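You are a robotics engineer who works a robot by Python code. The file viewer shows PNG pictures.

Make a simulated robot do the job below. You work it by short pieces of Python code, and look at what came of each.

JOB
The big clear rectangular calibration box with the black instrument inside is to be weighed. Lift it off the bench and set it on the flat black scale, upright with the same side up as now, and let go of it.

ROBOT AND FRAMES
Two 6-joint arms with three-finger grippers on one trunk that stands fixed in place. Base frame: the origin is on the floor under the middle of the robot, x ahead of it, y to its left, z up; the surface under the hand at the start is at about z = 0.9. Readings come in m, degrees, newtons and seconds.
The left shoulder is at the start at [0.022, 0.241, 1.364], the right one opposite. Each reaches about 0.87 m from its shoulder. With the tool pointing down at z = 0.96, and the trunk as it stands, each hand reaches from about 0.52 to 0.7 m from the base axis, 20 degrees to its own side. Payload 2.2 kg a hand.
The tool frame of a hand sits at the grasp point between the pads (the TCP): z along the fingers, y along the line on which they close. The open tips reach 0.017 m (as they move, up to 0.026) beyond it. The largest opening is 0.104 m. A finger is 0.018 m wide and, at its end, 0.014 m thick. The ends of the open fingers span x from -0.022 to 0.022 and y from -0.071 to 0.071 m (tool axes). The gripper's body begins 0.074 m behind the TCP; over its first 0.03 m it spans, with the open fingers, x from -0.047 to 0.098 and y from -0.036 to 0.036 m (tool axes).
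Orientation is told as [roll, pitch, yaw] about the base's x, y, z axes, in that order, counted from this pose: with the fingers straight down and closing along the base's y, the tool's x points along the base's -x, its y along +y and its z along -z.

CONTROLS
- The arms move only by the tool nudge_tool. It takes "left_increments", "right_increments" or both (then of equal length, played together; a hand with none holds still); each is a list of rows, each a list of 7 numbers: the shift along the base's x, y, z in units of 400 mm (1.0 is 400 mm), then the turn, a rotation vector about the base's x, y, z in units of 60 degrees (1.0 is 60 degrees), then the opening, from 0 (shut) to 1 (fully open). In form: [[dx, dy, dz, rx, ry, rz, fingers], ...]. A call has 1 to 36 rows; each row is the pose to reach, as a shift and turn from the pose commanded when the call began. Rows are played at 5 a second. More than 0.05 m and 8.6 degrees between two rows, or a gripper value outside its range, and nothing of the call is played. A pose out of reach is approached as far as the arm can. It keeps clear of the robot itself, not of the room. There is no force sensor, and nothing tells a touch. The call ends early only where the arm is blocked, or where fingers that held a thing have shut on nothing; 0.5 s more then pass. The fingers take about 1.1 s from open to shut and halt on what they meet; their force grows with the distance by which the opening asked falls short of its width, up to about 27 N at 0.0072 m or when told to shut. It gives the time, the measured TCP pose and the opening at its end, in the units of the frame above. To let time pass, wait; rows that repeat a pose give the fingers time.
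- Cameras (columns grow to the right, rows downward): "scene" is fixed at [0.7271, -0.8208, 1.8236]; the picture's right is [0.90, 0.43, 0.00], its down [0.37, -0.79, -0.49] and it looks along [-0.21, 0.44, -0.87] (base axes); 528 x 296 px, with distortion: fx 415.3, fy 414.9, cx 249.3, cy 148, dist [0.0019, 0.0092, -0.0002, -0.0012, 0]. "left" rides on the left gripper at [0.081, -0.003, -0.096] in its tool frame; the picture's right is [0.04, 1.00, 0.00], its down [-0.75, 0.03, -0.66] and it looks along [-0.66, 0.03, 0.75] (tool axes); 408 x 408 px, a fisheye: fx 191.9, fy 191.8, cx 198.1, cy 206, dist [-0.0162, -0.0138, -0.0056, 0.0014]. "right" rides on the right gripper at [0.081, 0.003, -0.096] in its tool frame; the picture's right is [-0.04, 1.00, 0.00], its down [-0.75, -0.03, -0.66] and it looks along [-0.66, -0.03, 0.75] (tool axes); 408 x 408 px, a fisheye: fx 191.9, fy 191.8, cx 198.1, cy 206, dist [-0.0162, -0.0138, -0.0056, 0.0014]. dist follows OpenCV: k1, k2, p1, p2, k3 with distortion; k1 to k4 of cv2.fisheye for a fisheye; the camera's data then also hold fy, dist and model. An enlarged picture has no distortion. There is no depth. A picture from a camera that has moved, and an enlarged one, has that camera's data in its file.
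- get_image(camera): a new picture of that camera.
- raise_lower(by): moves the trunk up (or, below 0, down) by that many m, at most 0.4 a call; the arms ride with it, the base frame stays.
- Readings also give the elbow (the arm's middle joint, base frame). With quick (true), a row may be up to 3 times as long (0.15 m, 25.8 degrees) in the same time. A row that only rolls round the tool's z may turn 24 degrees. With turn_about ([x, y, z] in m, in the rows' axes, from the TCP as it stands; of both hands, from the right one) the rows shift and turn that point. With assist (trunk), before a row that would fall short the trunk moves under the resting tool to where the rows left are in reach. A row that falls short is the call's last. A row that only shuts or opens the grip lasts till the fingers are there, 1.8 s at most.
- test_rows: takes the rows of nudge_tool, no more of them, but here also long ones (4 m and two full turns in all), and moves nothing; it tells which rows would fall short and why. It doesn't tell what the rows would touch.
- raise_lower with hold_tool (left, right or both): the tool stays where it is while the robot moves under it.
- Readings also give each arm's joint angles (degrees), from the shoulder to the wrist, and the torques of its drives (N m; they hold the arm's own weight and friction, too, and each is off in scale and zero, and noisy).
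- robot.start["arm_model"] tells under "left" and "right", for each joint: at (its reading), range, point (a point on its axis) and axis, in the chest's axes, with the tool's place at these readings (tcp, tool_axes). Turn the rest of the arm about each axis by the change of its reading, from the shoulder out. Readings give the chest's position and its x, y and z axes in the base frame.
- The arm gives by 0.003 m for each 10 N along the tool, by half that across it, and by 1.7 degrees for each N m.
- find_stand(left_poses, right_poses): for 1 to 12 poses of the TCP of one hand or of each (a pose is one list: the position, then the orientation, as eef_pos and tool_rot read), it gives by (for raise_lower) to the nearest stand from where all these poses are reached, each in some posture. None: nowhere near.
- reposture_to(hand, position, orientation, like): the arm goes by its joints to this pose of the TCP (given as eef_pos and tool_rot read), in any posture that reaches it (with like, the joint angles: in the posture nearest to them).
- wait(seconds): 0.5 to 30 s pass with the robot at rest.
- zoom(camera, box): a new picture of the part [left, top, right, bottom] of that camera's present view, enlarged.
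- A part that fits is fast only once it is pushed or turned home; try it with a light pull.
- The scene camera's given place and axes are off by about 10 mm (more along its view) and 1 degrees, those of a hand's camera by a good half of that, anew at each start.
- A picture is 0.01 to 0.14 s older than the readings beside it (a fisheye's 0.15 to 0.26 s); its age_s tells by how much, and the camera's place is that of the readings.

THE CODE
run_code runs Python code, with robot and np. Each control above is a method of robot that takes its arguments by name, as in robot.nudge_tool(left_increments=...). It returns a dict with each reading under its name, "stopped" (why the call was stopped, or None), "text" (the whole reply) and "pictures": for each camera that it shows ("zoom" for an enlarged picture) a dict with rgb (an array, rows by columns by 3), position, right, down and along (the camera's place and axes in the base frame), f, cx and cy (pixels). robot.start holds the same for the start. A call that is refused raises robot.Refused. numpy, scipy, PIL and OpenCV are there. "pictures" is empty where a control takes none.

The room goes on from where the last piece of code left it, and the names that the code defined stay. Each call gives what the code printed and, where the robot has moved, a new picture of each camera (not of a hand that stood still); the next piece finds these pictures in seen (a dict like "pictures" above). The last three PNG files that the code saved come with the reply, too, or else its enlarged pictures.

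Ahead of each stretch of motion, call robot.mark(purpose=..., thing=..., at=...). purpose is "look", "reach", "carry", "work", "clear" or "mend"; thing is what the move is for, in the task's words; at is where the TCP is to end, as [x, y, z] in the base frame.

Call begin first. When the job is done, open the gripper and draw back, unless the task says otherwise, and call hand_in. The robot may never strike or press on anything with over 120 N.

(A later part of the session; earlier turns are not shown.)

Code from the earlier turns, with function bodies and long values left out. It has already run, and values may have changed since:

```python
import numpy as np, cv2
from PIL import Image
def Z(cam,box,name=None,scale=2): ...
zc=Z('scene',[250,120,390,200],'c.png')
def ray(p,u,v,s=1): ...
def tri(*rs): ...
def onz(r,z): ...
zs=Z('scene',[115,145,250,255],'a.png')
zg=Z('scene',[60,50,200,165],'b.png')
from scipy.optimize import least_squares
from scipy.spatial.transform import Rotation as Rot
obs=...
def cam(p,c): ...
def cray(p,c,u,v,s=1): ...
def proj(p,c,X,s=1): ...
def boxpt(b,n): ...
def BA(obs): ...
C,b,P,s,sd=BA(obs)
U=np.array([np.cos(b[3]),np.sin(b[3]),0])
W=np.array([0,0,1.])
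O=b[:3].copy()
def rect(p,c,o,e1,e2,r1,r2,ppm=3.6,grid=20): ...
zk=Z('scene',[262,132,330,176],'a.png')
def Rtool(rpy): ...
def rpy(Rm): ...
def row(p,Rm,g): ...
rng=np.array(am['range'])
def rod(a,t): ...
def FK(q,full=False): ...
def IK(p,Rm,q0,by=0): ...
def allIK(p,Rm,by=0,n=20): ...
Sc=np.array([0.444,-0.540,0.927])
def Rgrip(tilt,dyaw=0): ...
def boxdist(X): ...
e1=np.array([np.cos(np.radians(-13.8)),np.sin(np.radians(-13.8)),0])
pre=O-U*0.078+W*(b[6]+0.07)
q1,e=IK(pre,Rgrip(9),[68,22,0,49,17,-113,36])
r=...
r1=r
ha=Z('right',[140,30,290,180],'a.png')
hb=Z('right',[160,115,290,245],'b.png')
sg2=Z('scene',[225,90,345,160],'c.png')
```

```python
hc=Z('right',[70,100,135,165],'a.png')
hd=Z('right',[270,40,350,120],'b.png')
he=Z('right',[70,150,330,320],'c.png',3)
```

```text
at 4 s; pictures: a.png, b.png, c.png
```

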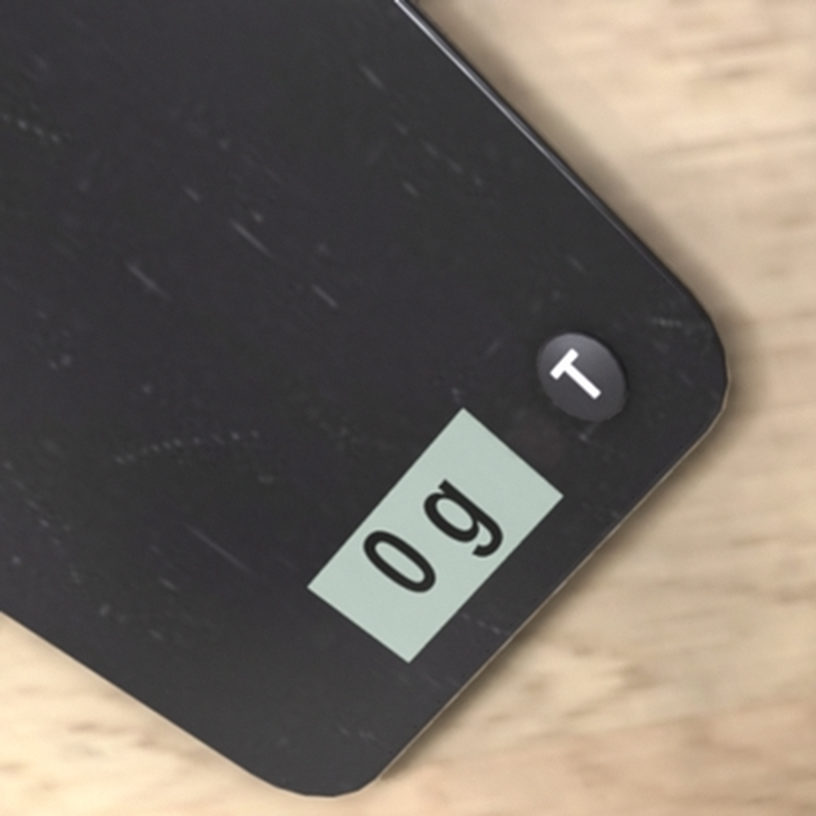

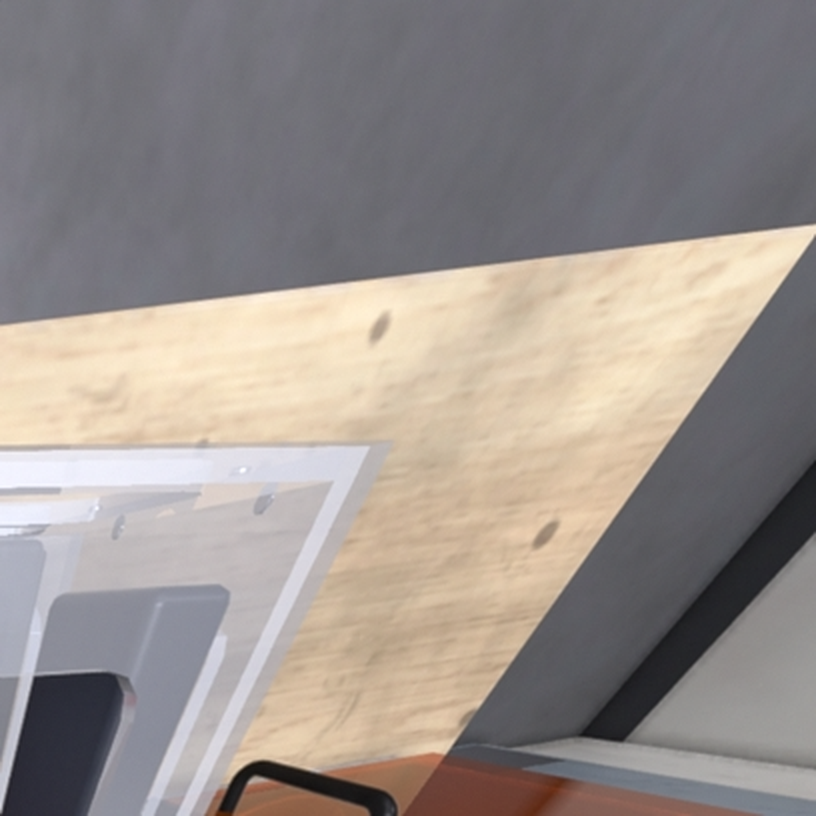

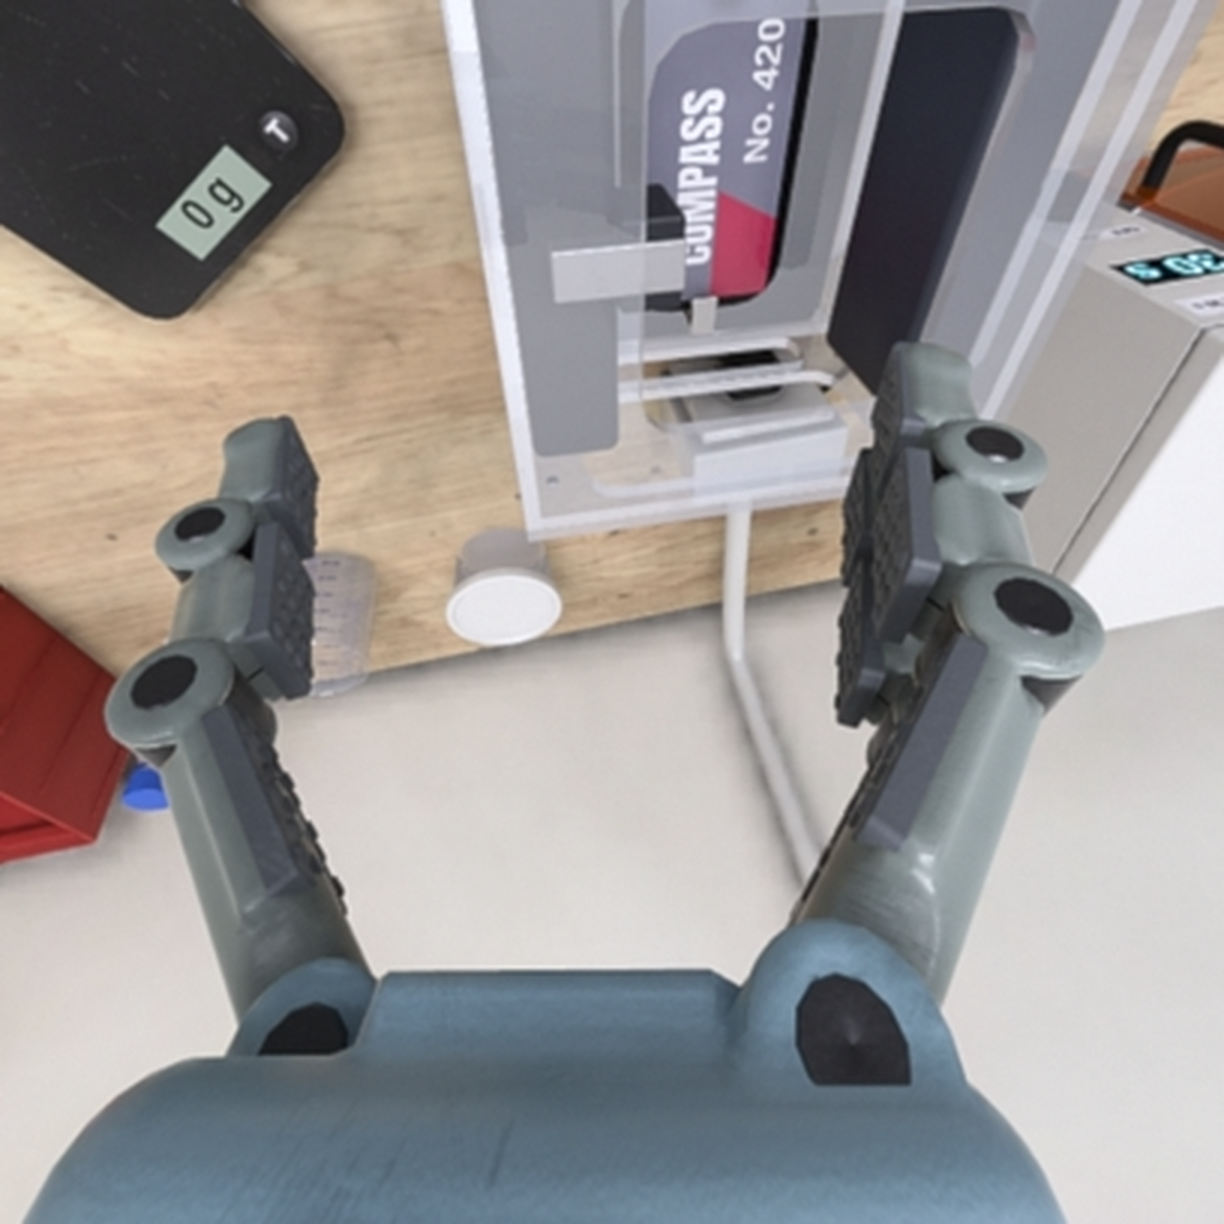

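```python
obs2={k:list(v) for k,v in obs.items()}
obs2['T'].append(('r',hc,581,376,2))
for n,uv in zip(('d1','d2','d3','d4'),((463,408),(563,496),(409,662),(307,586))): obs2[n].append(('r',hc,*uv,2))
obs2['A1'].append(('r',ha,130,251,2));obs2['D1'].append(('r',hb,109,731,2));obs2['B1'].append(('r',hd,393,441,2))
for n,a_,b_ in zip(('b1','b2','b3','b4'),((322,284),(574,222),(607,309),(353,374)),((149,248),(371,226),(369,309),(156,331))): obs2[n]=[('s',zk,*a_,2),('r',hb,*b_,2)]
obs2['red']=[('s',zc,491,380,2),('r',hb,429,145,2)]
def pose(r): return np.array(r['right_eef_pos']),Rtool(r['right_tool_rot'])
P0=pose(robot.start);P1=pose(r1)
kn=[('r',he,3,P1,(0,1,-1,0),(163,681)),('r',he,3,P1,(0,1,-1,1),(198,521)),('r',he,3,P1,(1,1,1,0),(1033,605)),('r',he,3,P1,(1,1,1,1),(994,443)),
('s',sg2,2,P1,(0,-1,-1,0),(254,416)),('s',sg2,2,P1,(0,-1,-1,1),(230,496)),('s',sg2,2,P1,(-1,-1,1,0),(801,304)),('s',sg2,2,P1,(-1,-1,1,1),(847,362)),('s',sg2,2,P1,(1,-1,1,0),(756,198)),
('s',zg,2,P0,(0,-1,-1,0),(471,440)),('s',zg,2,P0,(0,-1,-1,1),(480,508)),('s',zg,2,P0,(-1,-1,1,0),(683,211)),('s',zg,2,P0,(-1,-1,1,1),(712,243))]
def BA2(obs):
    free=[n for n in obs if not(n[0] in 'ABCD' and len(n)==2)]
    x0=np.r_[np.zeros(18),b,[.0095,.057,-.045,.067,-.015],np.concatenate([tri(*[ray(*o[1:]) for o in obs[n]])[0] for n in free])]
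    def un(x):
        C={'s':x[:6],'r':x[6:12],'l':x[12:18]}; b=x[18:25];K=x[25:30]
        P={n:x[30+3*i:33+3*i] for i,n in enumerate(free)}
        for n in obs:
            if n not in P: P[n]=boxpt(b,n)
        return C,b,P,K
    def res(x):
        C,b,P,K=un(x); r=[]
        for c,p,s,(tp,tR),(fx,fs,sy,j),uv in kn:
            X=tp+tR@np.array([fx*.013+fs*K[0],sy*K[1+2*j],K[2+2*j]]);o,d=cray(p,C[c],*uv,s);r+=list(np.cross(X-o,d)/0.0007)
        for n in obs:
            for c,p,u,v,s in obs[n]:
                o,d=cray(p,C[c],u,v,s); r+=list(np.cross(P[n]-o,d)/0.0007)
        r+=list(C['s']/np.r_[.008,.008,.015,[np.radians(.7)]*3]);r.append((K[0]-.0095)/.001)
        for c in 'rl': r+=list(C[c]/np.r_[.004,.004,.006,[np.radians(.4)]*3])
        for n in P:
            if n[0]=='k': r.append((P[n][2]-b[2])/0.0005)
            if n[0]=='d': r.append((P[n][2]-P['d1'][2])/0.0003)
        return np.array(r)
    s=least_squares(res,x0,loss='soft_l1',x_scale=0.01,max_nfev=40)
    cov=np.linalg.inv(s.jac.T@s.jac)
    return un(s.x)+(s,np.sqrt(np.diag(cov)))
C,b,P,K,s,sd=BA2(obs2)
np.set_printoptions(precision=4)
print(s.cost,K,np.linalg.norm(s.fun[:39].reshape(-1,3),axis=1)*.7); 
for c in C: print(c,C[c][:3],np.degrees(C[c][3:]))
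print(b,np.degrees(b[3]),sd[18:25])
U=np.array([np.cos(b[3]),np.sin(b[3]),0]);V=np.array([-np.sin(b[3]),np.cos(b[3]),0]);O=b[:3].copy();BR=np.array([U,V,W]).T
for n in P: print(n,P[n],(P[n]-O)@BR,[float(round(1000*np.linalg.norm(np.cross(P[n]-cray(o[1],C[o[0]],*o[2:])[0],cray(o[1],C[o[0]],*o[2:])[1])),1)) for o in obs2[n]])
Image.fromarray(rect(zs,C['s'],np.array([0,0,P['d1'][2]]),np.array([1,0,0]),np.array([0,1,0]),(290,600),(-670,-400),3)).save('c.png')
i1=rect(he,C['r'],P1[0]+P1[1][:,0]*0.009,P1[1][:,1],-P1[1][:,2],(-90,0),(-35,90),5,10)
i2=rect(he,C['r'],P1[0]+P1[1][:,0]*0.022,P1[1][:,1],-P1[1][:,2],(0,90),(-35,90),5,10)
Image.fromarray(np.hstack([i1,i2])).save('b.png')
```

```text
14.806918758769001 [ 0.0102  0.0536 -0.0507  0.0631 -0.0219] [0.2677 0.5117 0.111  0.3075 0.1608 0.4546 0.4603 0.4264 0.5241 0.3497 0.2647 0.8843 0.539 ]
s [0.0157 0.0008 0.0142] [ 0.5045  0.0983 -0.0707]
r [ 0.0048 -0.003   0.0019] [ 0.2439 -0.1309 -0.0295]
l [-0.0011  0.0009 -0.0034] [-0.0915 -0.6221 -0.0009]
[ 0.6889 -0.3852  0.9107  0.7057  0.1886  0.2089  0.2024] 40.434158057224074 [0.0008 0.0008 0.0046 0.0025 0.0008 0.0008 0.0009]
T [ 0.5393 -0.5027  0.9308] [-0.19    0.0076  0.02  ] [0.2, 0.2, 0.1]
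d1 [ 0.5219 -0.5238  0.9288] [-0.217   0.0028  0.018 ] [0.3, 0.3, 0.1]
d2 [ 0.5449 -0.5294  0.9287] [-0.2031 -0.0164  0.018 ] [0.3, 0.7, 0.4]
d3 [ 0.5304 -0.5874  0.9288] [-0.2517 -0.0511  0.018 ] [0.1, 0.1, 0.2]
d4 [ 0.5072 -0.5819  0.9288] [-0.2658 -0.0319  0.018 ] [0.2, 0.4, 0.5]
k1 [ 0.3067 -0.5686  0.9108] [-0.4098  0.1083  0.    ] [0.2, 0.2]
k2 [ 0.4378 -0.4204  0.9108] [-0.2139  0.1361  0.0001] [0.2, 0.2]
s1 [ 0.68   -0.5198  1.0811] [-0.094  -0.0967  0.1704] [0.2, 0.2]
s2 [ 0.6796 -0.5202  1.0121] [-0.0945 -0.0967  0.1013] [0.1, 0.1]
s3 [ 0.6796 -0.5205  0.943 ] [-0.0948 -0.0969  0.0322] [0.1, 0.1]
s4 [ 0.5531 -0.3725  0.9435] [-0.0951  0.0977  0.0328] [0.3, 0.3]
s5 [ 0.6206 -0.4422  1.0679] [-0.0889  0.0009  0.1572] [0.7, 0.6]
b1 [ 0.627  -0.4283  1.1067] [-0.075   0.0073  0.196 ] [0.2, 0.2]
b2 [ 0.6561 -0.4032  1.107 ] [-0.0366  0.0075  0.1962] [0.1, 0.1]
b3 [ 0.666  -0.4147  1.1075] [-0.0365 -0.0076  0.1967] [0.1, 0.1]
b4 [ 0.6369 -0.44    1.1068] [-0.0751 -0.0079  0.196 ] [0.2, 0.2]
red [ 0.6968 -0.3906  1.0197] [ 0.0026 -0.0093  0.1089] [0.1, 0.1]
A0 [ 0.5493 -0.3669  0.9107] [-0.0943  0.1044  0.    ] [0.8, 0.3]
D0 [ 0.6848 -0.5259  0.9107] [-0.0943 -0.1044  0.    ] [0.7, 0.4]
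D1 [ 0.6848 -0.5259  1.1132] [-0.0943 -0.1044  0.2024] [2.2, 0.8, 0.5]
C1 [ 0.8284 -0.4035  1.1132] [ 0.0943 -0.1044  0.2024] [0.5, 0.1]
A1 [ 0.5493 -0.3669  1.1132] [-0.0943  0.1044  0.2024] [0.3, 0.2]
B1 [ 0.6929 -0.2446  1.1132] [0.0943 0.1044 0.2024] [0.3, 0.5]
C0 [ 0.8284 -0.4035  0.9107] [ 0.0943 -0.1044  0.    ] [0.4, 0.2]
B0 [ 0.6929 -0.2446  0.9107] [0.0943 0.1044 0.    ] [0.1]
at 4 s; pictures: c.png, b.png
```

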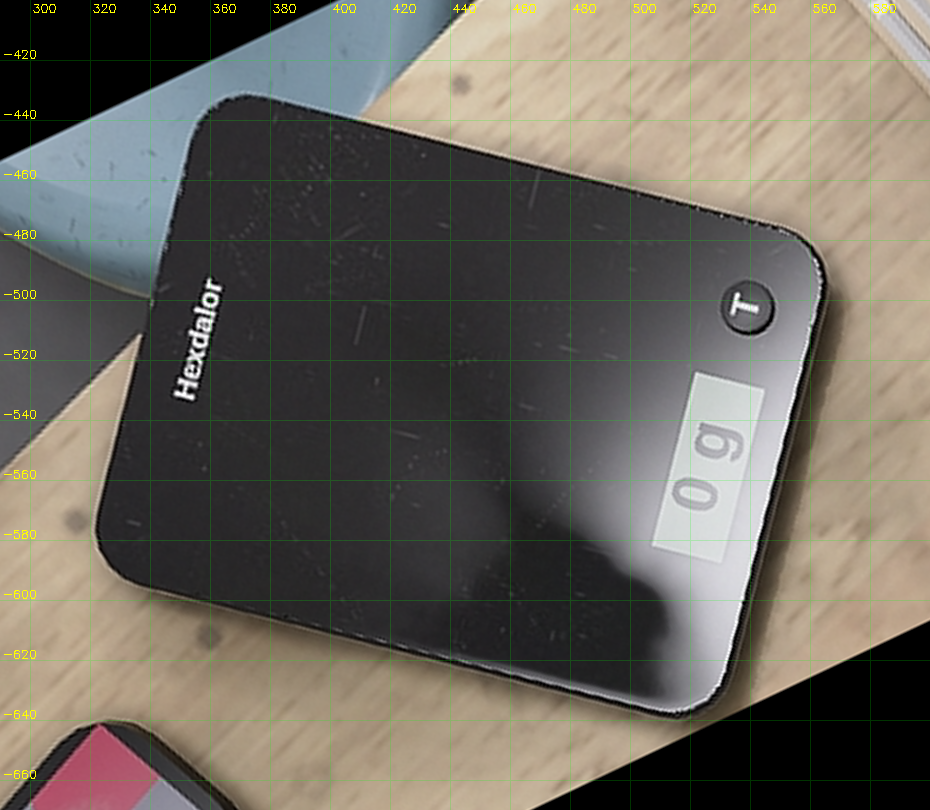

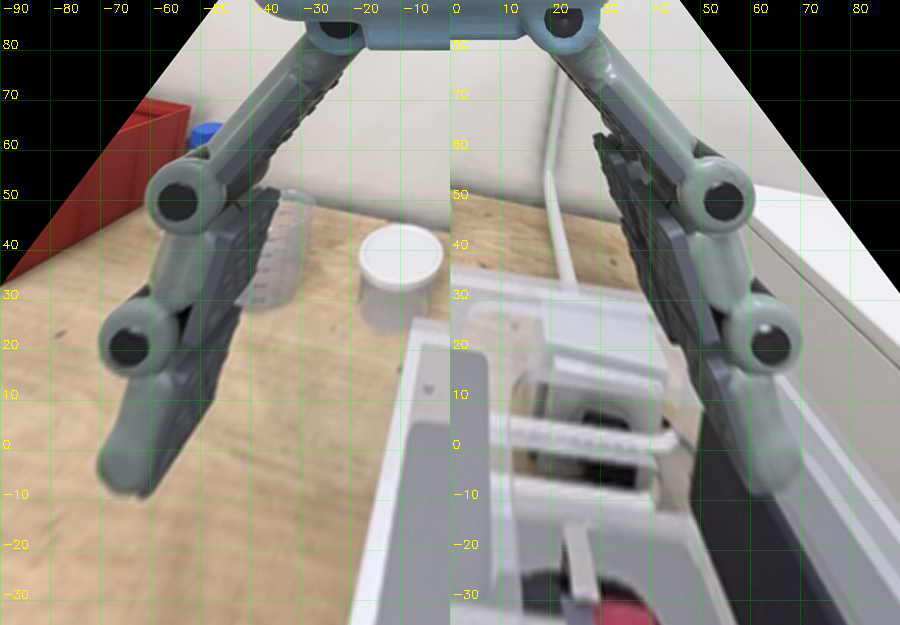

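```python
import inspect
def BA3(obs):
    free=[n for n in obs if not(n[0] in 'ABCD' and len(n)==2)]
    def un(x):
        C={'s':x[:6],'r':x[6:12],'l':x[12:18]}; b=x[18:25];K=x[25:30]
        P={n:x[30+3*i:33+3*i] for i,n in enumerate(free)}
        for n in obs:
            if n not in P: P[n]=boxpt(b,n)
        return C,b,P,K
    def res(x):
        C,b,P,K=un(x); r=[]
        for c,p,s_,(tp,tR),(fx,fs,sy,j),uv in kn:
            X=tp+tR@np.array([fx*.013+fs*K[0],sy*K[1+2*j],K[2+2*j]]);o,d=cray(p,C[c],*uv,s_);r+=list(np.cross(X-o,d)/0.0007)
        for n in obs:
            for c,p,u,v,s_ in obs[n]:
                o,d=cray(p,C[c],u,v,s_); r+=list(np.cross(P[n]-o,d)/0.0007)
        r+=list(C['s']/np.r_[.008,.008,.015,[np.radians(.7)]*3]);r.append((K[0]-.0095)/.001);r.append((K[4]+.0154)/.0007)
        for c in 'rl': r+=list(C[c]/np.r_[.004,.004,.006,[np.radians(.4)]*3])
        for n in P:
            if n[0]=='k': r.append((P[n][2]-b[2])/0.0005)
            if n[0]=='d': r.append((P[n][2]-P['d1'][2])/0.0003)
        return np.array(r)
    s2=least_squares(res,s.x,loss='soft_l1',x_scale=0.01,max_nfev=30)
    return un(s2.x)+(s2,)
C,b,P,K,s3=BA3(obs2)
U=np.array([np.cos(b[3]),np.sin(b[3]),0]);V=np.array([-np.sin(b[3]),np.cos(b[3]),0]);O=b[:3].copy();BR=np.array([U,V,W]).T
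print(s3.cost,K,b,np.degrees(b[3]));print({n:P[n] for n in('T','d1','d2','d3','d4')},(P['b2']-O)@BR,(P['b3']-O)@BR)
f1=Z('right',[65,190,135,290]);f2=Z('right',[255,168,335,285])
i1=rect(f1,C['r'],P1[0]+P1[1][:,0]*0.009,P1[1][:,1],-P1[1][:,2],(-80,-30),(-25,60),10,10)
i2=rect(f2,C['r'],P1[0]+P1[1][:,0]*0.022,P1[1][:,1],-P1[1][:,2],(30,80),(-25,60),10,10)
Image.fromarray(np.hstack([i1,i2])).save('b.png')
```

```text
15.925416186113837 [ 0.0102  0.0538 -0.0445  0.0633 -0.0156] [ 0.6897 -0.3846  0.9038  0.7068  0.1892  0.2095  0.203 ] 40.49840187199285
{'T': array([ 0.5399, -0.5025,  0.9238]), 'd1': array([ 0.5224, -0.5237,  0.9218]), 'd2': array([ 0.5456, -0.5294,  0.9218]), 'd3': array([ 0.5311, -0.5875,  0.9218]), 'd4': array([ 0.5078, -0.582 ,  0.9218])} [-0.0367  0.0076  0.1967] [-0.0365 -0.0076  0.1972]
at 4 s; pictures: b.png
```

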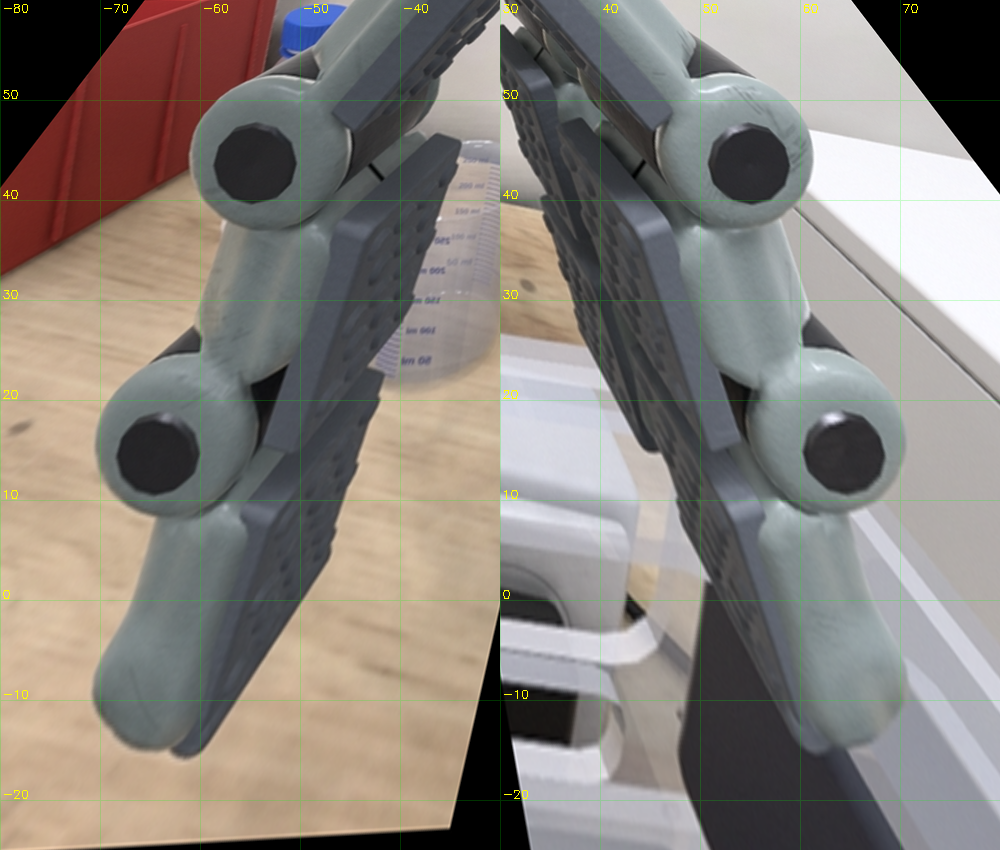

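```python
cur_p,cur_R=pose(r1)
def sm(t): t=np.clip(t,0,1); return t*t*(3-2*t)
G=O-U*0.0652+W*(0.197-0.024)
print(G)
n=9;down=[]
for i in range(1,n+1):
    t=i/n;h=sm(t/0.8)
    p=cur_p+(G-cur_p)*np.array([h,h,sm(t)])
    down.append(row(p,Rgrip(9-8*h),1-0.2*sm(t)))
print(robot.test_rows(right_increments=down)['text'])
e1=(P['d2']+P['d3']-P['d1']-P['d4']);e2=(P['d1']+P['d2']-P['d3']-P['d4']);print(np.degrees(np.arctan2(e1[1],e1[0])),np.degrees(np.arctan2(e2[1],e2[0])))
e1=np.array([np.cos(np.radians(-13.9)),np.sin(np.radians(-13.9)),0]);e2=np.cross(W,e1)
Sc=np.array([0.4435,-0.5345,0.9218]);print('button',(P['T']-Sc)@e1,(P['T']-Sc)@e2)
Oe=Sc-e1*0.034;dye=76.1-np.degrees(b[3])
rows=list(down)+[row(G+W*0.05,Rgrip(3),0.8)]
for t in np.linspace(0.1,1,10):
    c=O+(Oe-O)*t;c[2]=O[2]+0.05
    rows.append(row(c+Rot.from_euler('z',dye*t,degrees=True).apply(G-O),Rgrip(3,dye*t),0.8))
rows.append(row(Oe+Rot.from_euler('z',dye,degrees=True).apply(G-O),Rgrip(3,dye),0.8))
rows.append(row(Oe+W*0.09+Rot.from_euler('z',dye,degrees=True).apply(G-O),Rgrip(1,dye),0.8))
print(robot.test_rows(right_increments=rows)['text'])
```

```text
[ 0.6402 -0.4269  1.0768]
every row is in reach
-13.504877065840748 75.95031100125519
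button 0.08588149286238166 0.054186111460326876
right hand would fall short: row 12, 13, 14, 15, 16, 17, 18, 19, 20, 21, 22 (row 12: joint 5 at its end (1 is at the shoulder); short by 0.007 m and 1.0 degrees; another posture of the arm reaches the last pose; with assist the robot looks for a place from which the rows are in reach)
at 4 s; pictures: scene
```

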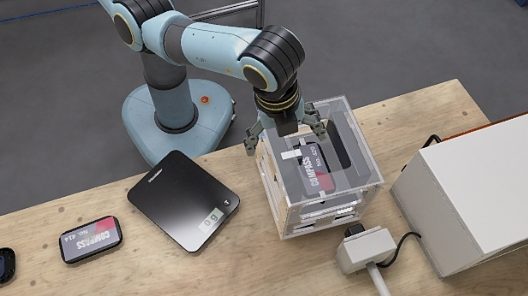

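```python
def Rz(d): return Rot.from_euler('z',d,degrees=True).as_matrix()
rng_true=rng.copy();rng=rng.copy();rng[5]=[-140,140]
for dy in (dye,0):
  for by in (0.045,0.08,0.12,0.15):
    q=q1.copy();o=[]
    for t in np.linspace(0,1,7):
        c=O+(Oe-O)*t;c[2]=O[2]+0.045
        q,e=IK(c+Rz(dy*t)@(G-O),Rgrip(3,dy*t),q,by);o.append((int(q[1]),int(q[3]),round(float(q[5]),1),round(float(e),3)))
    for dz in (0,0.09):
        q,e=IK(Oe+W*dz+Rz(dy)@(G-O),Rgrip(1,dy),q,by);o.append((int(q[1]),int(q[3]),round(float(q[5]),1),round(float(e),3)))
    print(round(dy),by,o)
```

```text
36 0.045 [(18, 39, -101.7, 0.0), (23, 54, -109.3, 0.0), (30, 65, -113.4, 0.0), (37, 73, -114.9, 0.0), (45, 79, -113.8, 0.0), (55, 83, -109.5, 0.0), (67, 87, -100.1, 0.0), (64, 86, -99.1, 0.0), (69, 89, -108.3, 0.0)]
36 0.08 [(18, 35, -96.7, 0.0), (23, 52, -104.8, 0.0), (29, 63, -108.9, 0.0), (36, 71, -110.5, 0.0), (44, 77, -109.6, 0.0), (53, 82, -105.6, 0.0), (64, 85, -97.5, 0.0), (61, 84, -96.6, 0.0), (68, 89, -104.0, 0.0)]
36 0.12 [(17, 27, -89.3, 0.0), (22, 48, -99.1, 0.0), (28, 59, -103.5, 0.0), (34, 68, -105.3, 0.0), (42, 74, -104.7, 0.0), (50, 79, -101.4, 0.0), (60, 82, -94.8, 0.0), (56, 81, -93.8, 0.0), (65, 87, -100.3, 0.0)]
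36 0.15 [(17, 10, -78.1, 0.0), (20, 2, -77.3, 0.019), (24, 2, -80.7, 0.036), (28, 2, -83.7, 0.051), (32, 2, -86.3, 0.064), (37, 2, -88.4, 0.074), (41, 2, -90.0, 0.082), (40, 2, -85.8, 0.078), (42, 2, -97.6, 0.096)]
0 0.045 [(18, 39, -101.7, 0.0), (23, 58, -110.4, 0.0), (30, 70, -114.8, 0.0), (38, 80, -115.8, 0.0), (48, 88, -112.6, 0.0), (63, 94, -102.6, 0.0), (90, 96, -76.5, 0.008), (85, 97, -77.4, 0.0), (90, 97, -89.1, 0.01)]
0 0.08 [(18, 35, -96.7, 0.0), (23, 55, -105.9, 0.0), (29, 68, -110.4, 0.0), (37, 78, -111.5, 0.0), (47, 86, -108.5, 0.0), (60, 92, -99.7, 0.0), (90, 96, -69.5, 0.001), (74, 95, -83.6, 0.0), (90, 97, -82.9, 0.008)]
0 0.12 [(17, 27, -89.3, 0.0), (22, 51, -100.3, 0.0), (28, 65, -105.0, 0.0), (35, 75, -106.3, 0.0), (44, 83, -104.0, 0.0), (56, 89, -96.7, 0.0), (74, 94, -79.5, 0.0), (65, 92, -85.2, 0.0), (90, 97, -75.2, 0.002)]
0 0.15 [(17, 10, -78.1, 0.0), (20, 2, -77.8, 0.023), (23, 2, -81.8, 0.046), (28, 2, -85.4, 0.067), (32, 2, -88.4, 0.085), (37, 2, -91.0, 0.1), (42, 2, -93.0, 0.112), (40, 2, -89.3, 0.105), (43, 2, -101.4, 0.125)]
at 4 s; pictures: none, as the robot has not moved
```

```python
L=lambda v:[float(x) for x in v]
robot.mark(purpose='reach',thing='clear calibration box',at=L(G))
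r2=robot.nudge_tool(right_increments=[L(x) for x in down]);print(r2['text'])
print((pose(r2)[0]-O)@BR)
h2=Z('right',[70,130,330,350],'a.png')
s2=Z('scene',[235,110,395,245],'b.png')
```

```text
time_s: 5.9
left_eef_pos: [0.6148, 0.2413, 1.0734]
left_tool_rot: [0.0, 0.1, 0.0]
left_width: 0.1043
left_joint angles: [53.2, 0.0, 0.0, 62.1, 0.0, -114.9, 0.0]
left_joint torques: [20.96, 1.06, -0.88, 8.52, -0.05, -0.28, -0.24]
left_elbow: [0.3148, 0.2394, 1.1813]
right_eef_pos: [0.6393, -0.4264, 1.0768]
right_tool_rot: [1.1, 0.3, -49.7]
right_width: 0.083
right_joint angles: [65.5, 17.8, 0.0, 36.0, 8.7, -101.5, 35.3]
right_joint torques: [18.4, 2.63, 0.72, 5.54, 0.09, 0.01, 0.11]
right_elbow: [0.3308, -0.3442, 1.2561]
right joints allow a turn about the tool's z of: [130.0, -200.0]
trunk travel left (down, up): [-0.556, 0.186]
chest position: [0.0024, -0.0003, 1.3639]
chest axes: [[1.0, 0.0, -0.0097], [0.0, 1.0, 0.0002], [0.0097, -0.0002, 1.0]]
[-0.0655  0.0009  0.173 ]
at 6 s; pictures: scene, right, a.png, b.png
```

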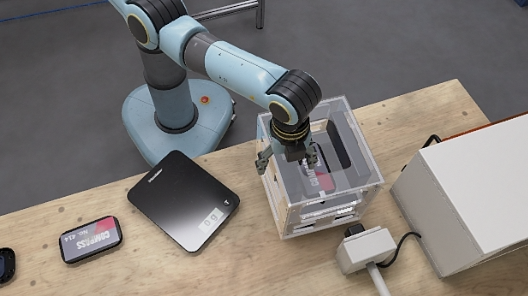

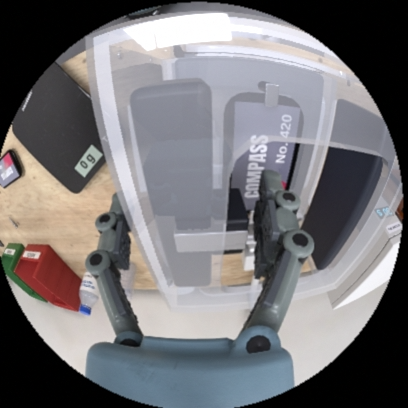

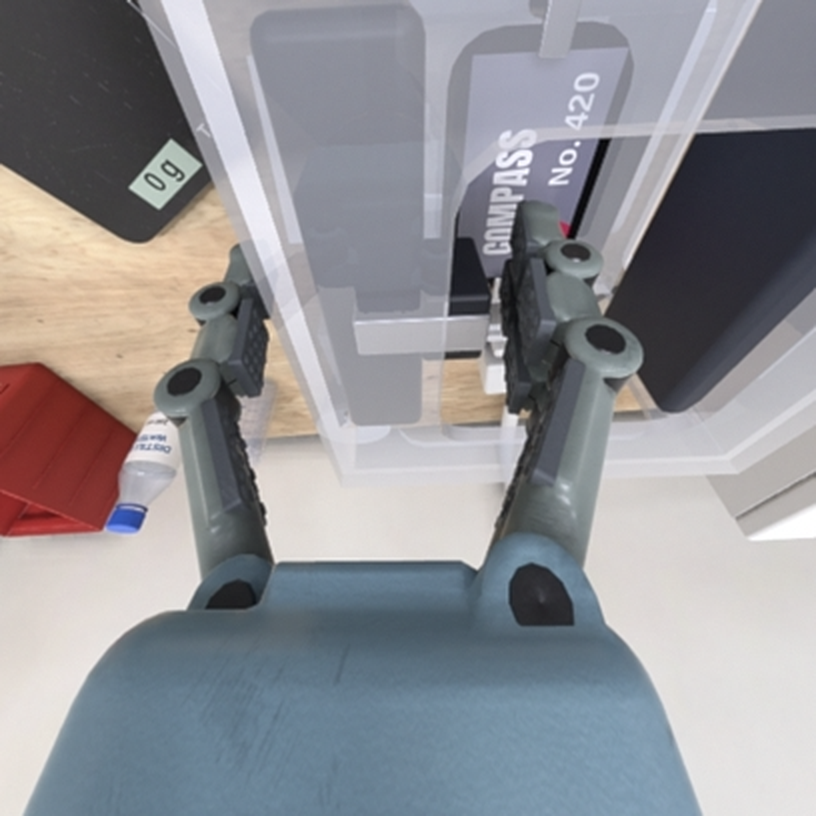

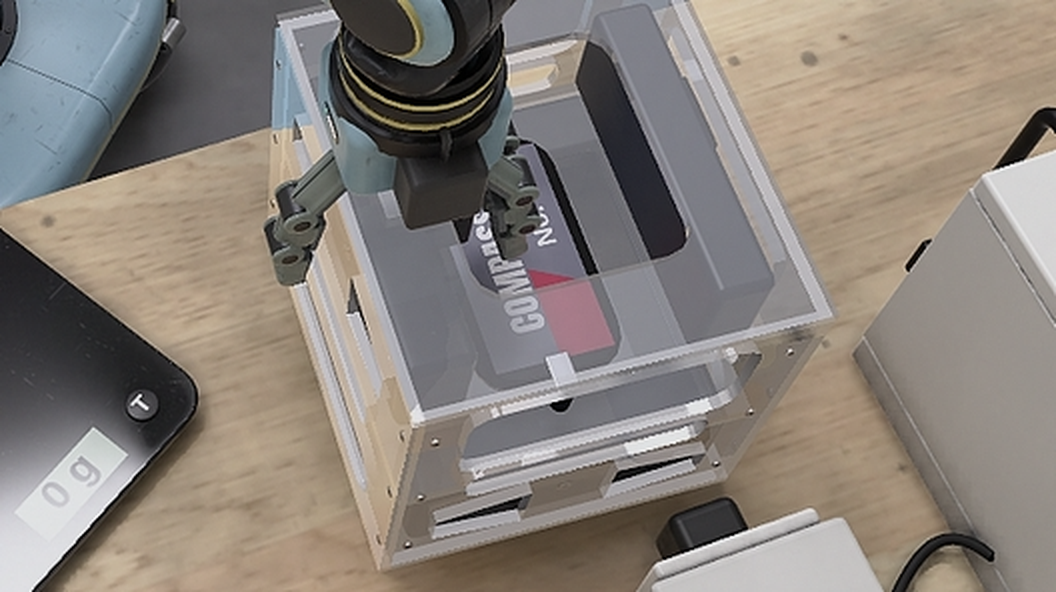

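```python
r3=robot.nudge_tool(right_increments=[[0,0,0,0,0,0,0]]);print(r3['text'])
h3=Z('right',[70,130,330,350],'a.png')
s3p=Z('scene',[235,110,395,245],'b.png')
```

```text
time_s: 7.1
left_eef_pos: [0.6151, 0.2413, 1.0733]
left_tool_rot: [0.0, 0.1, 0.0]
left_width: 0.1043
left_joint angles: [53.2, -0.1, 0.0, 62.1, -0.1, -114.9, 0.0]
left_joint torques: [20.5, 0.23, -0.8, 8.58, 0.0, -0.25, -0.22]
left_elbow: [0.3148, 0.2394, 1.1813]
right_eef_pos: [0.6401, -0.4268, 1.0781]
right_tool_rot: [1.1, 0.3, -49.6]
right_width: 0.0594
right_joint angles: [65.8, 17.7, 0.0, 35.6, 8.6, -101.4, 35.3]
right_joint torques: [16.93, 1.99, 0.09, 5.49, 0.0, -0.62, 0.11]
right_elbow: [0.3292, -0.347, 1.2542]
right joints allow a turn about the tool's z of: [130.0, -200.0]
trunk travel left (down, up): [-0.556, 0.186]
chest position: [0.0027, -0.0003, 1.3639]
chest axes: [[1.0, 0.0, -0.0099], [0.0, 1.0, 0.0001], [0.0099, -0.0001, 1.0]]
at 7 s; pictures: scene, right, a.png, b.png
```

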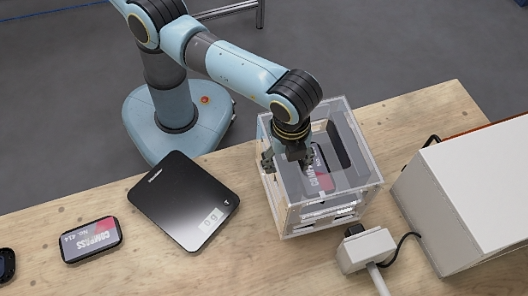

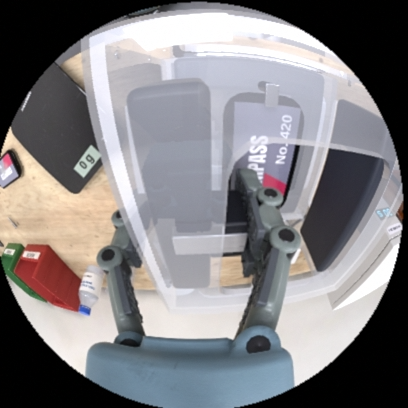

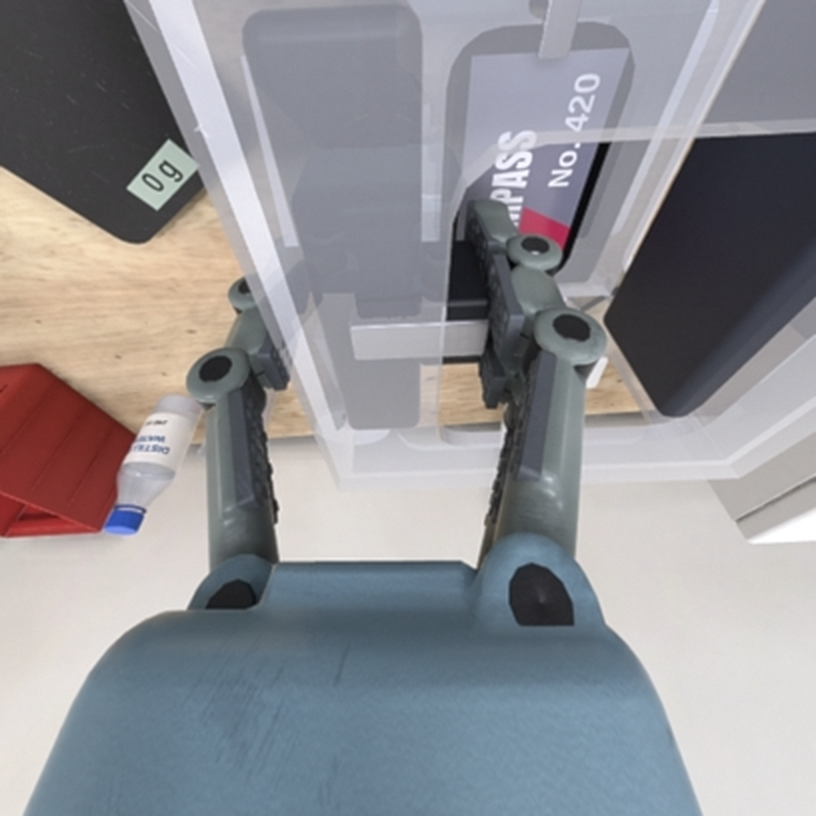

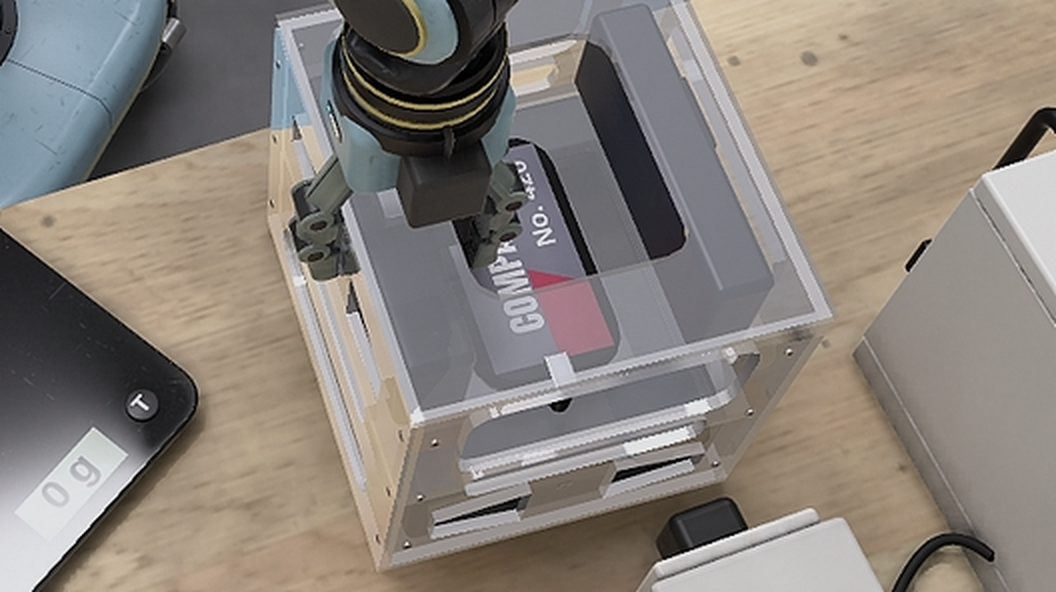

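```python
robot.mark(purpose='carry',thing='clear calibration box',at=L(G+W*0.02))
r4=robot.raise_lower(by=0.02);print(r4['text'])
h4=Z('right',[70,130,330,350],'a.png')
s4p=Z('scene',[235,110,395,245],'b.png')
```

```text
time_s: 8.1
left_eef_pos: [0.616, 0.241, 1.0931]
left_tool_rot: [0.0, 0.1, 0.0]
left_width: 0.1043
left_joint angles: [53.2, 0.0, 0.0, 61.8, 0.0, -114.7, 0.0]
left_joint torques: [20.97, 0.73, -0.79, 8.45, 0.06, -0.35, -0.23]
left_elbow: [0.3146, 0.2387, 1.2006]
right_eef_pos: [0.6401, -0.4262, 1.1021]
right_tool_rot: [0.4, -0.1, -49.7]
right_width: 0.065
right_joint angles: [66.2, 17.5, 0.0, 35.4, 7.5, -101.8, 35.2]
right_joint torques: [21.4, 0.36, 0.77, 6.97, 0.81, 0.54, 0.12]
right_elbow: [0.3342, -0.3447, 1.2784]
trunk travel left (down, up): [-0.576, 0.166]
chest position: [0.003, -0.0004, 1.3852]
chest axes: [[1.0, -0.0005, -0.0077], [0.0005, 1.0, 0.0002], [0.0077, -0.0002, 1.0]]
at 9 s; pictures: scene, right, left, a.png, b.png
```

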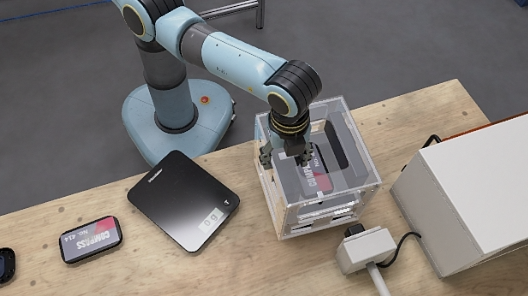

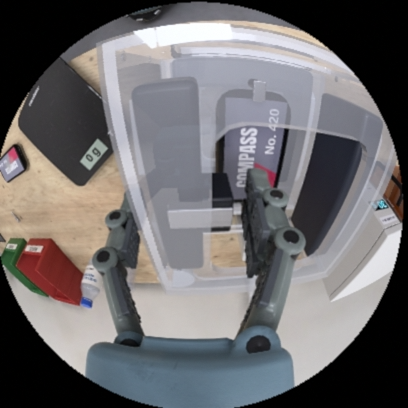

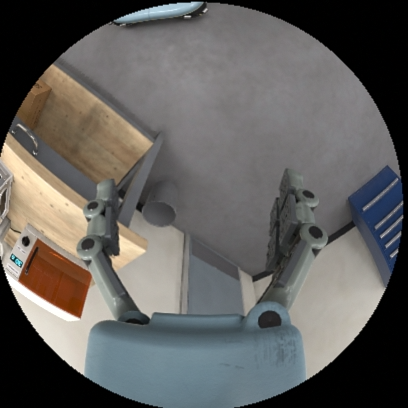

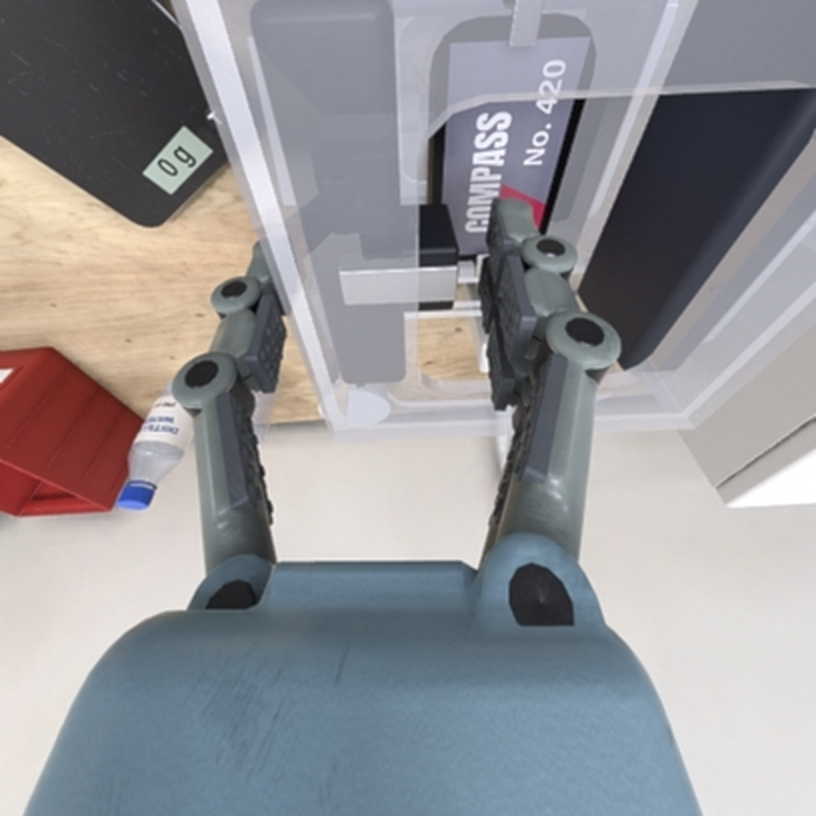

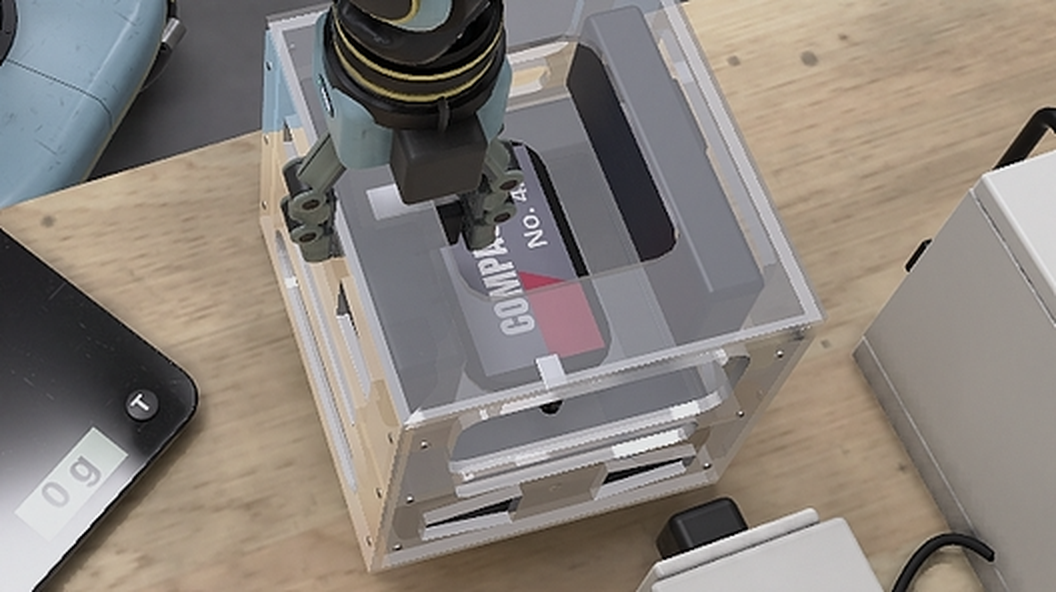

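```python
gi=robot.get_image(camera='right');print(gi['text'])
h5=Z('right',[200,150,310,280],'a.png')
h6=Z('right',[85,170,195,290],'b.png')
s5=Z('scene',[250,125,335,180],'c.png')
```

```text
taken
at 9 s; pictures: a.png, b.png, c.png
```

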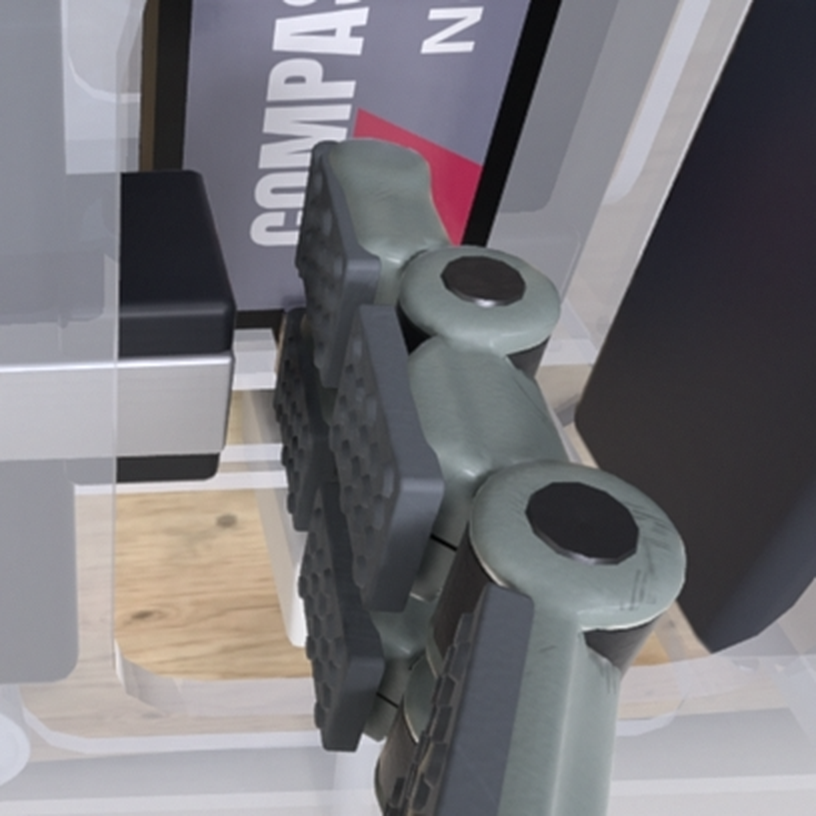

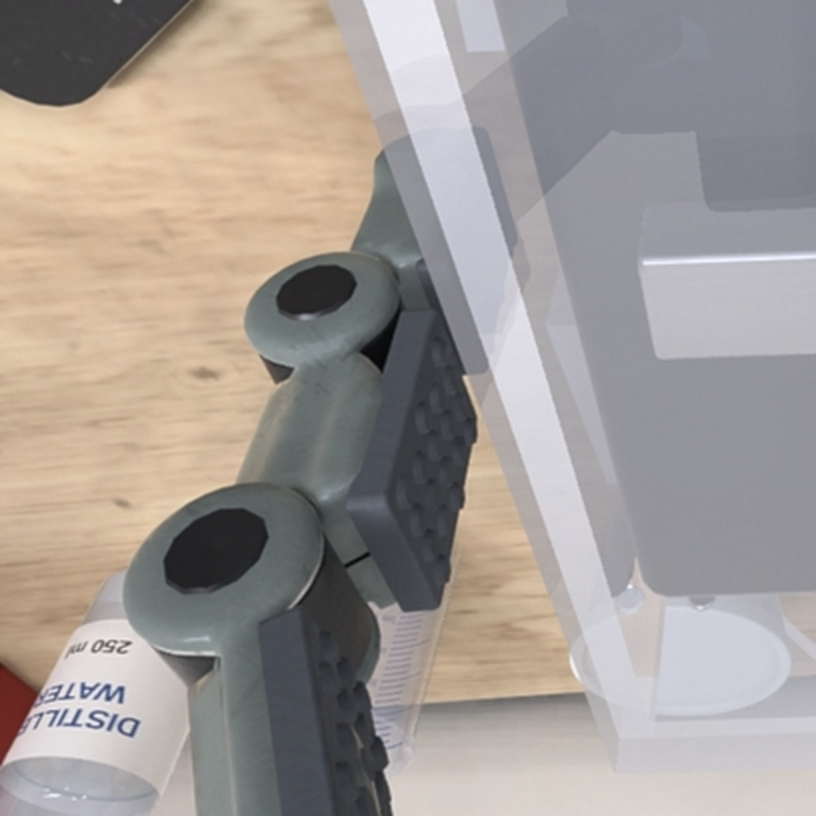

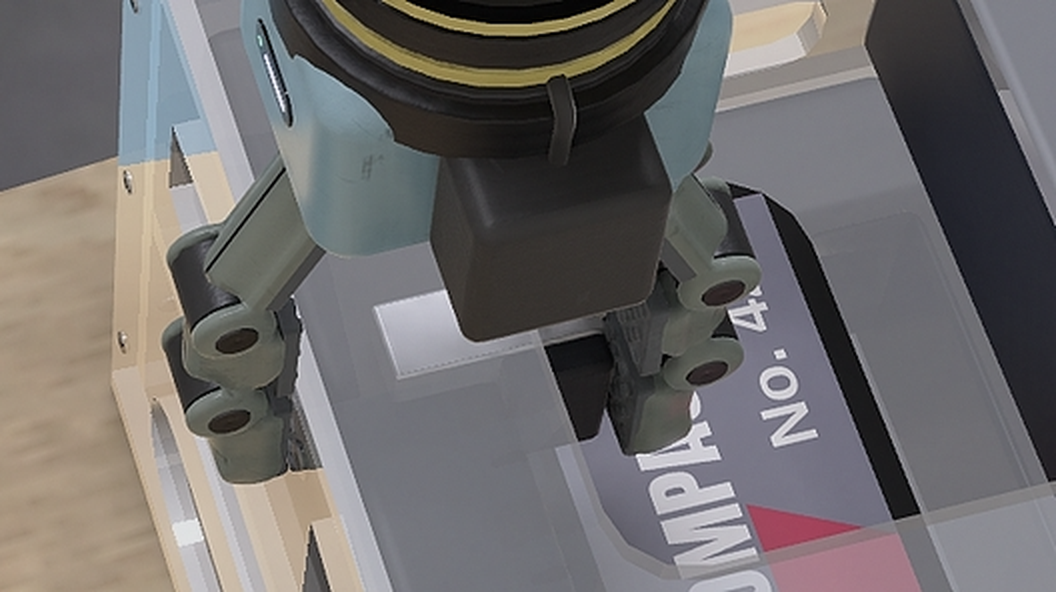

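```python
PB={n:(P[n]-O)@BR for n in P}
def boxpose(ob,x0=None):
    rs=[(PB[n],)+cray(p,C[c],u,v,s_) for n,c,p,u,v,s_ in ob]
    def f(x):
        Rm=Rot.from_euler('xyz',x[3:]).as_matrix()
        return np.concatenate([np.cross(x[:3]+Rm@X-o,d) for X,o,d in rs])/0.0007
    s_=least_squares(f,np.r_[O,0,0,b[3]] if x0 is None else x0,loss='soft_l1')
    print('box',s_.x[:3],'rel',(s_.x[:3]-O)@BR,'rpy',np.degrees(s_.x[3:]),'res',(np.linalg.norm(s_.fun.reshape(-1,3),axis=1)*.7).round(1))
    Rm=Rot.from_euler('xyz',s_.x[3:]).as_matrix()
    print({n:(s_.x[:3]+Rm@PB[n]).round(4) for n in('A0','B0','C0','D0')})
    return s_.x[:3],Rm
B4=boxpose([('D1','s',s4p,407,426,2),('C1','s',s4p,827,319,2),('D0','s',s4p,371,573,2),('C0','s',s4p,717,481,2),('A1','s',s4p,265,15,2),('s1','s',s4p,397,437,2),('s2','s',s4p,380,494,2),('s3','s',s4p,367,544,2),('s4','s',s5,122,340,2),
('b1','r',h6,640,262,2),('b4','r',h6,656,357,2),('D1','r',h6,617,770,2),('b2','r',h5,233,355,2),('b3','r',h5,224,453,2),('red','r',h5,358,108,2),('b1','s',s5,374,305,2),('b4','s',s5,398,379,2)])
B3=boxpose([('D1','s',s3p,413,426,2),('C1','s',s3p,836,315,2),('D0','s',s3p,382,572,2),('C0','s',s3p,726,479,2),('A1','s',s3p,276,13,2),
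('b1','r',h3,352,325,2),('b4','r',h3,358,360,2),('D1','r',h3,338,489,2),('red','r',h3,524,207,2)])
def knuck(r,p,pts,B):
    tp,tR=pose(r)
    for nm,x,u,v in pts:
        o,d=cray(p,C['r'],u,v,2);o=(o-tp)@tR;d=d@tR;X=o+d*(x-o[0])/d[0];print(nm,X,'in box',(tp+tR@X-B[0])@B[1])
print('open .083');knuck(r2,h2,[('tm',.0102,184,381),('td',.0102,212,296),('fm',.0232,606,339),('fd',.0232,576,252)],(O,BR))
print('shut');knuck(r3,h3,[('tm',.0102,215,368),('td',.0102,248,286),('fm',.0232,570,327),('fd',.0232,535,244)],B3)
print('now');knuck(r4,h4,[('tm',.0102,201,374),('td',.0102,233,289),('fm',.0232,584,330),('fd',.0232,551,247)],B4)
```

```text
box [ 0.6853 -0.3872  0.9042] rel [-0.0051  0.0009  0.0004] rpy [ 0.1552 -0.1789 40.569 ] res [2.6 0.9 0.9 0.3 1.2 3.  1.  1.8 0.9 1.7 2.1 2.5 1.  0.9 1.8 1.2 0.9]
{'A0': array([ 0.5453, -0.3692,  0.9042]), 'B0': array([ 0.689 , -0.2461,  0.9048]), 'C0': array([ 0.8252, -0.4053,  0.9042]), 'D0': array([ 0.6815, -0.5283,  0.9036])}
box [ 0.6895 -0.3827  0.903 ] rel [ 0.001   0.0015 -0.0008] rpy [ 0.3875 -0.0975 40.4165] res [1.  1.6 1.1 0.5 1.3 1.1 1.2 0.2 0.5]
{'A0': array([ 0.5496, -0.3643,  0.9036]), 'B0': array([ 0.6937, -0.2417,  0.9039]), 'C0': array([ 0.8295, -0.4012,  0.9025]), 'D0': array([ 0.6854, -0.5238,  0.9021])}
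open .083
tm [ 0.0102 -0.0461 -0.0423] in box [-0.1124  0.0111  0.2145]
td [ 0.0102 -0.0512 -0.0137] in box [-0.1169  0.0112  0.1857]
fm [ 0.0232  0.0479 -0.0428] in box [-0.0183  0.0237  0.2168]
fd [ 0.0232  0.0529 -0.0142] in box [-0.0128  0.0239  0.1883]
shut
tm [ 0.0102 -0.0402 -0.0359] in box [-0.1067  0.01    0.2104]
td [ 0.0102 -0.0417 -0.0063] in box [-0.1078  0.0099  0.1808]
fm [ 0.0232  0.043  -0.0363] in box [-0.0235  0.0229  0.2122]
fd [ 0.0232  0.0444 -0.0064] in box [-0.0217  0.0229  0.1824]
now
tm [ 0.0102 -0.0438 -0.0354] in box [-0.1029  0.0109  0.2333]
td [ 0.0102 -0.0465 -0.0055] in box [-0.1055  0.0107  0.2033]
fm [ 0.0232  0.0445 -0.036 ] in box [-0.0145  0.0234  0.2341]
fd [ 0.0232  0.0476 -0.0068] in box [-0.0114  0.0233  0.2049]
at 9 s; pictures: none, as the robot has not moved
```

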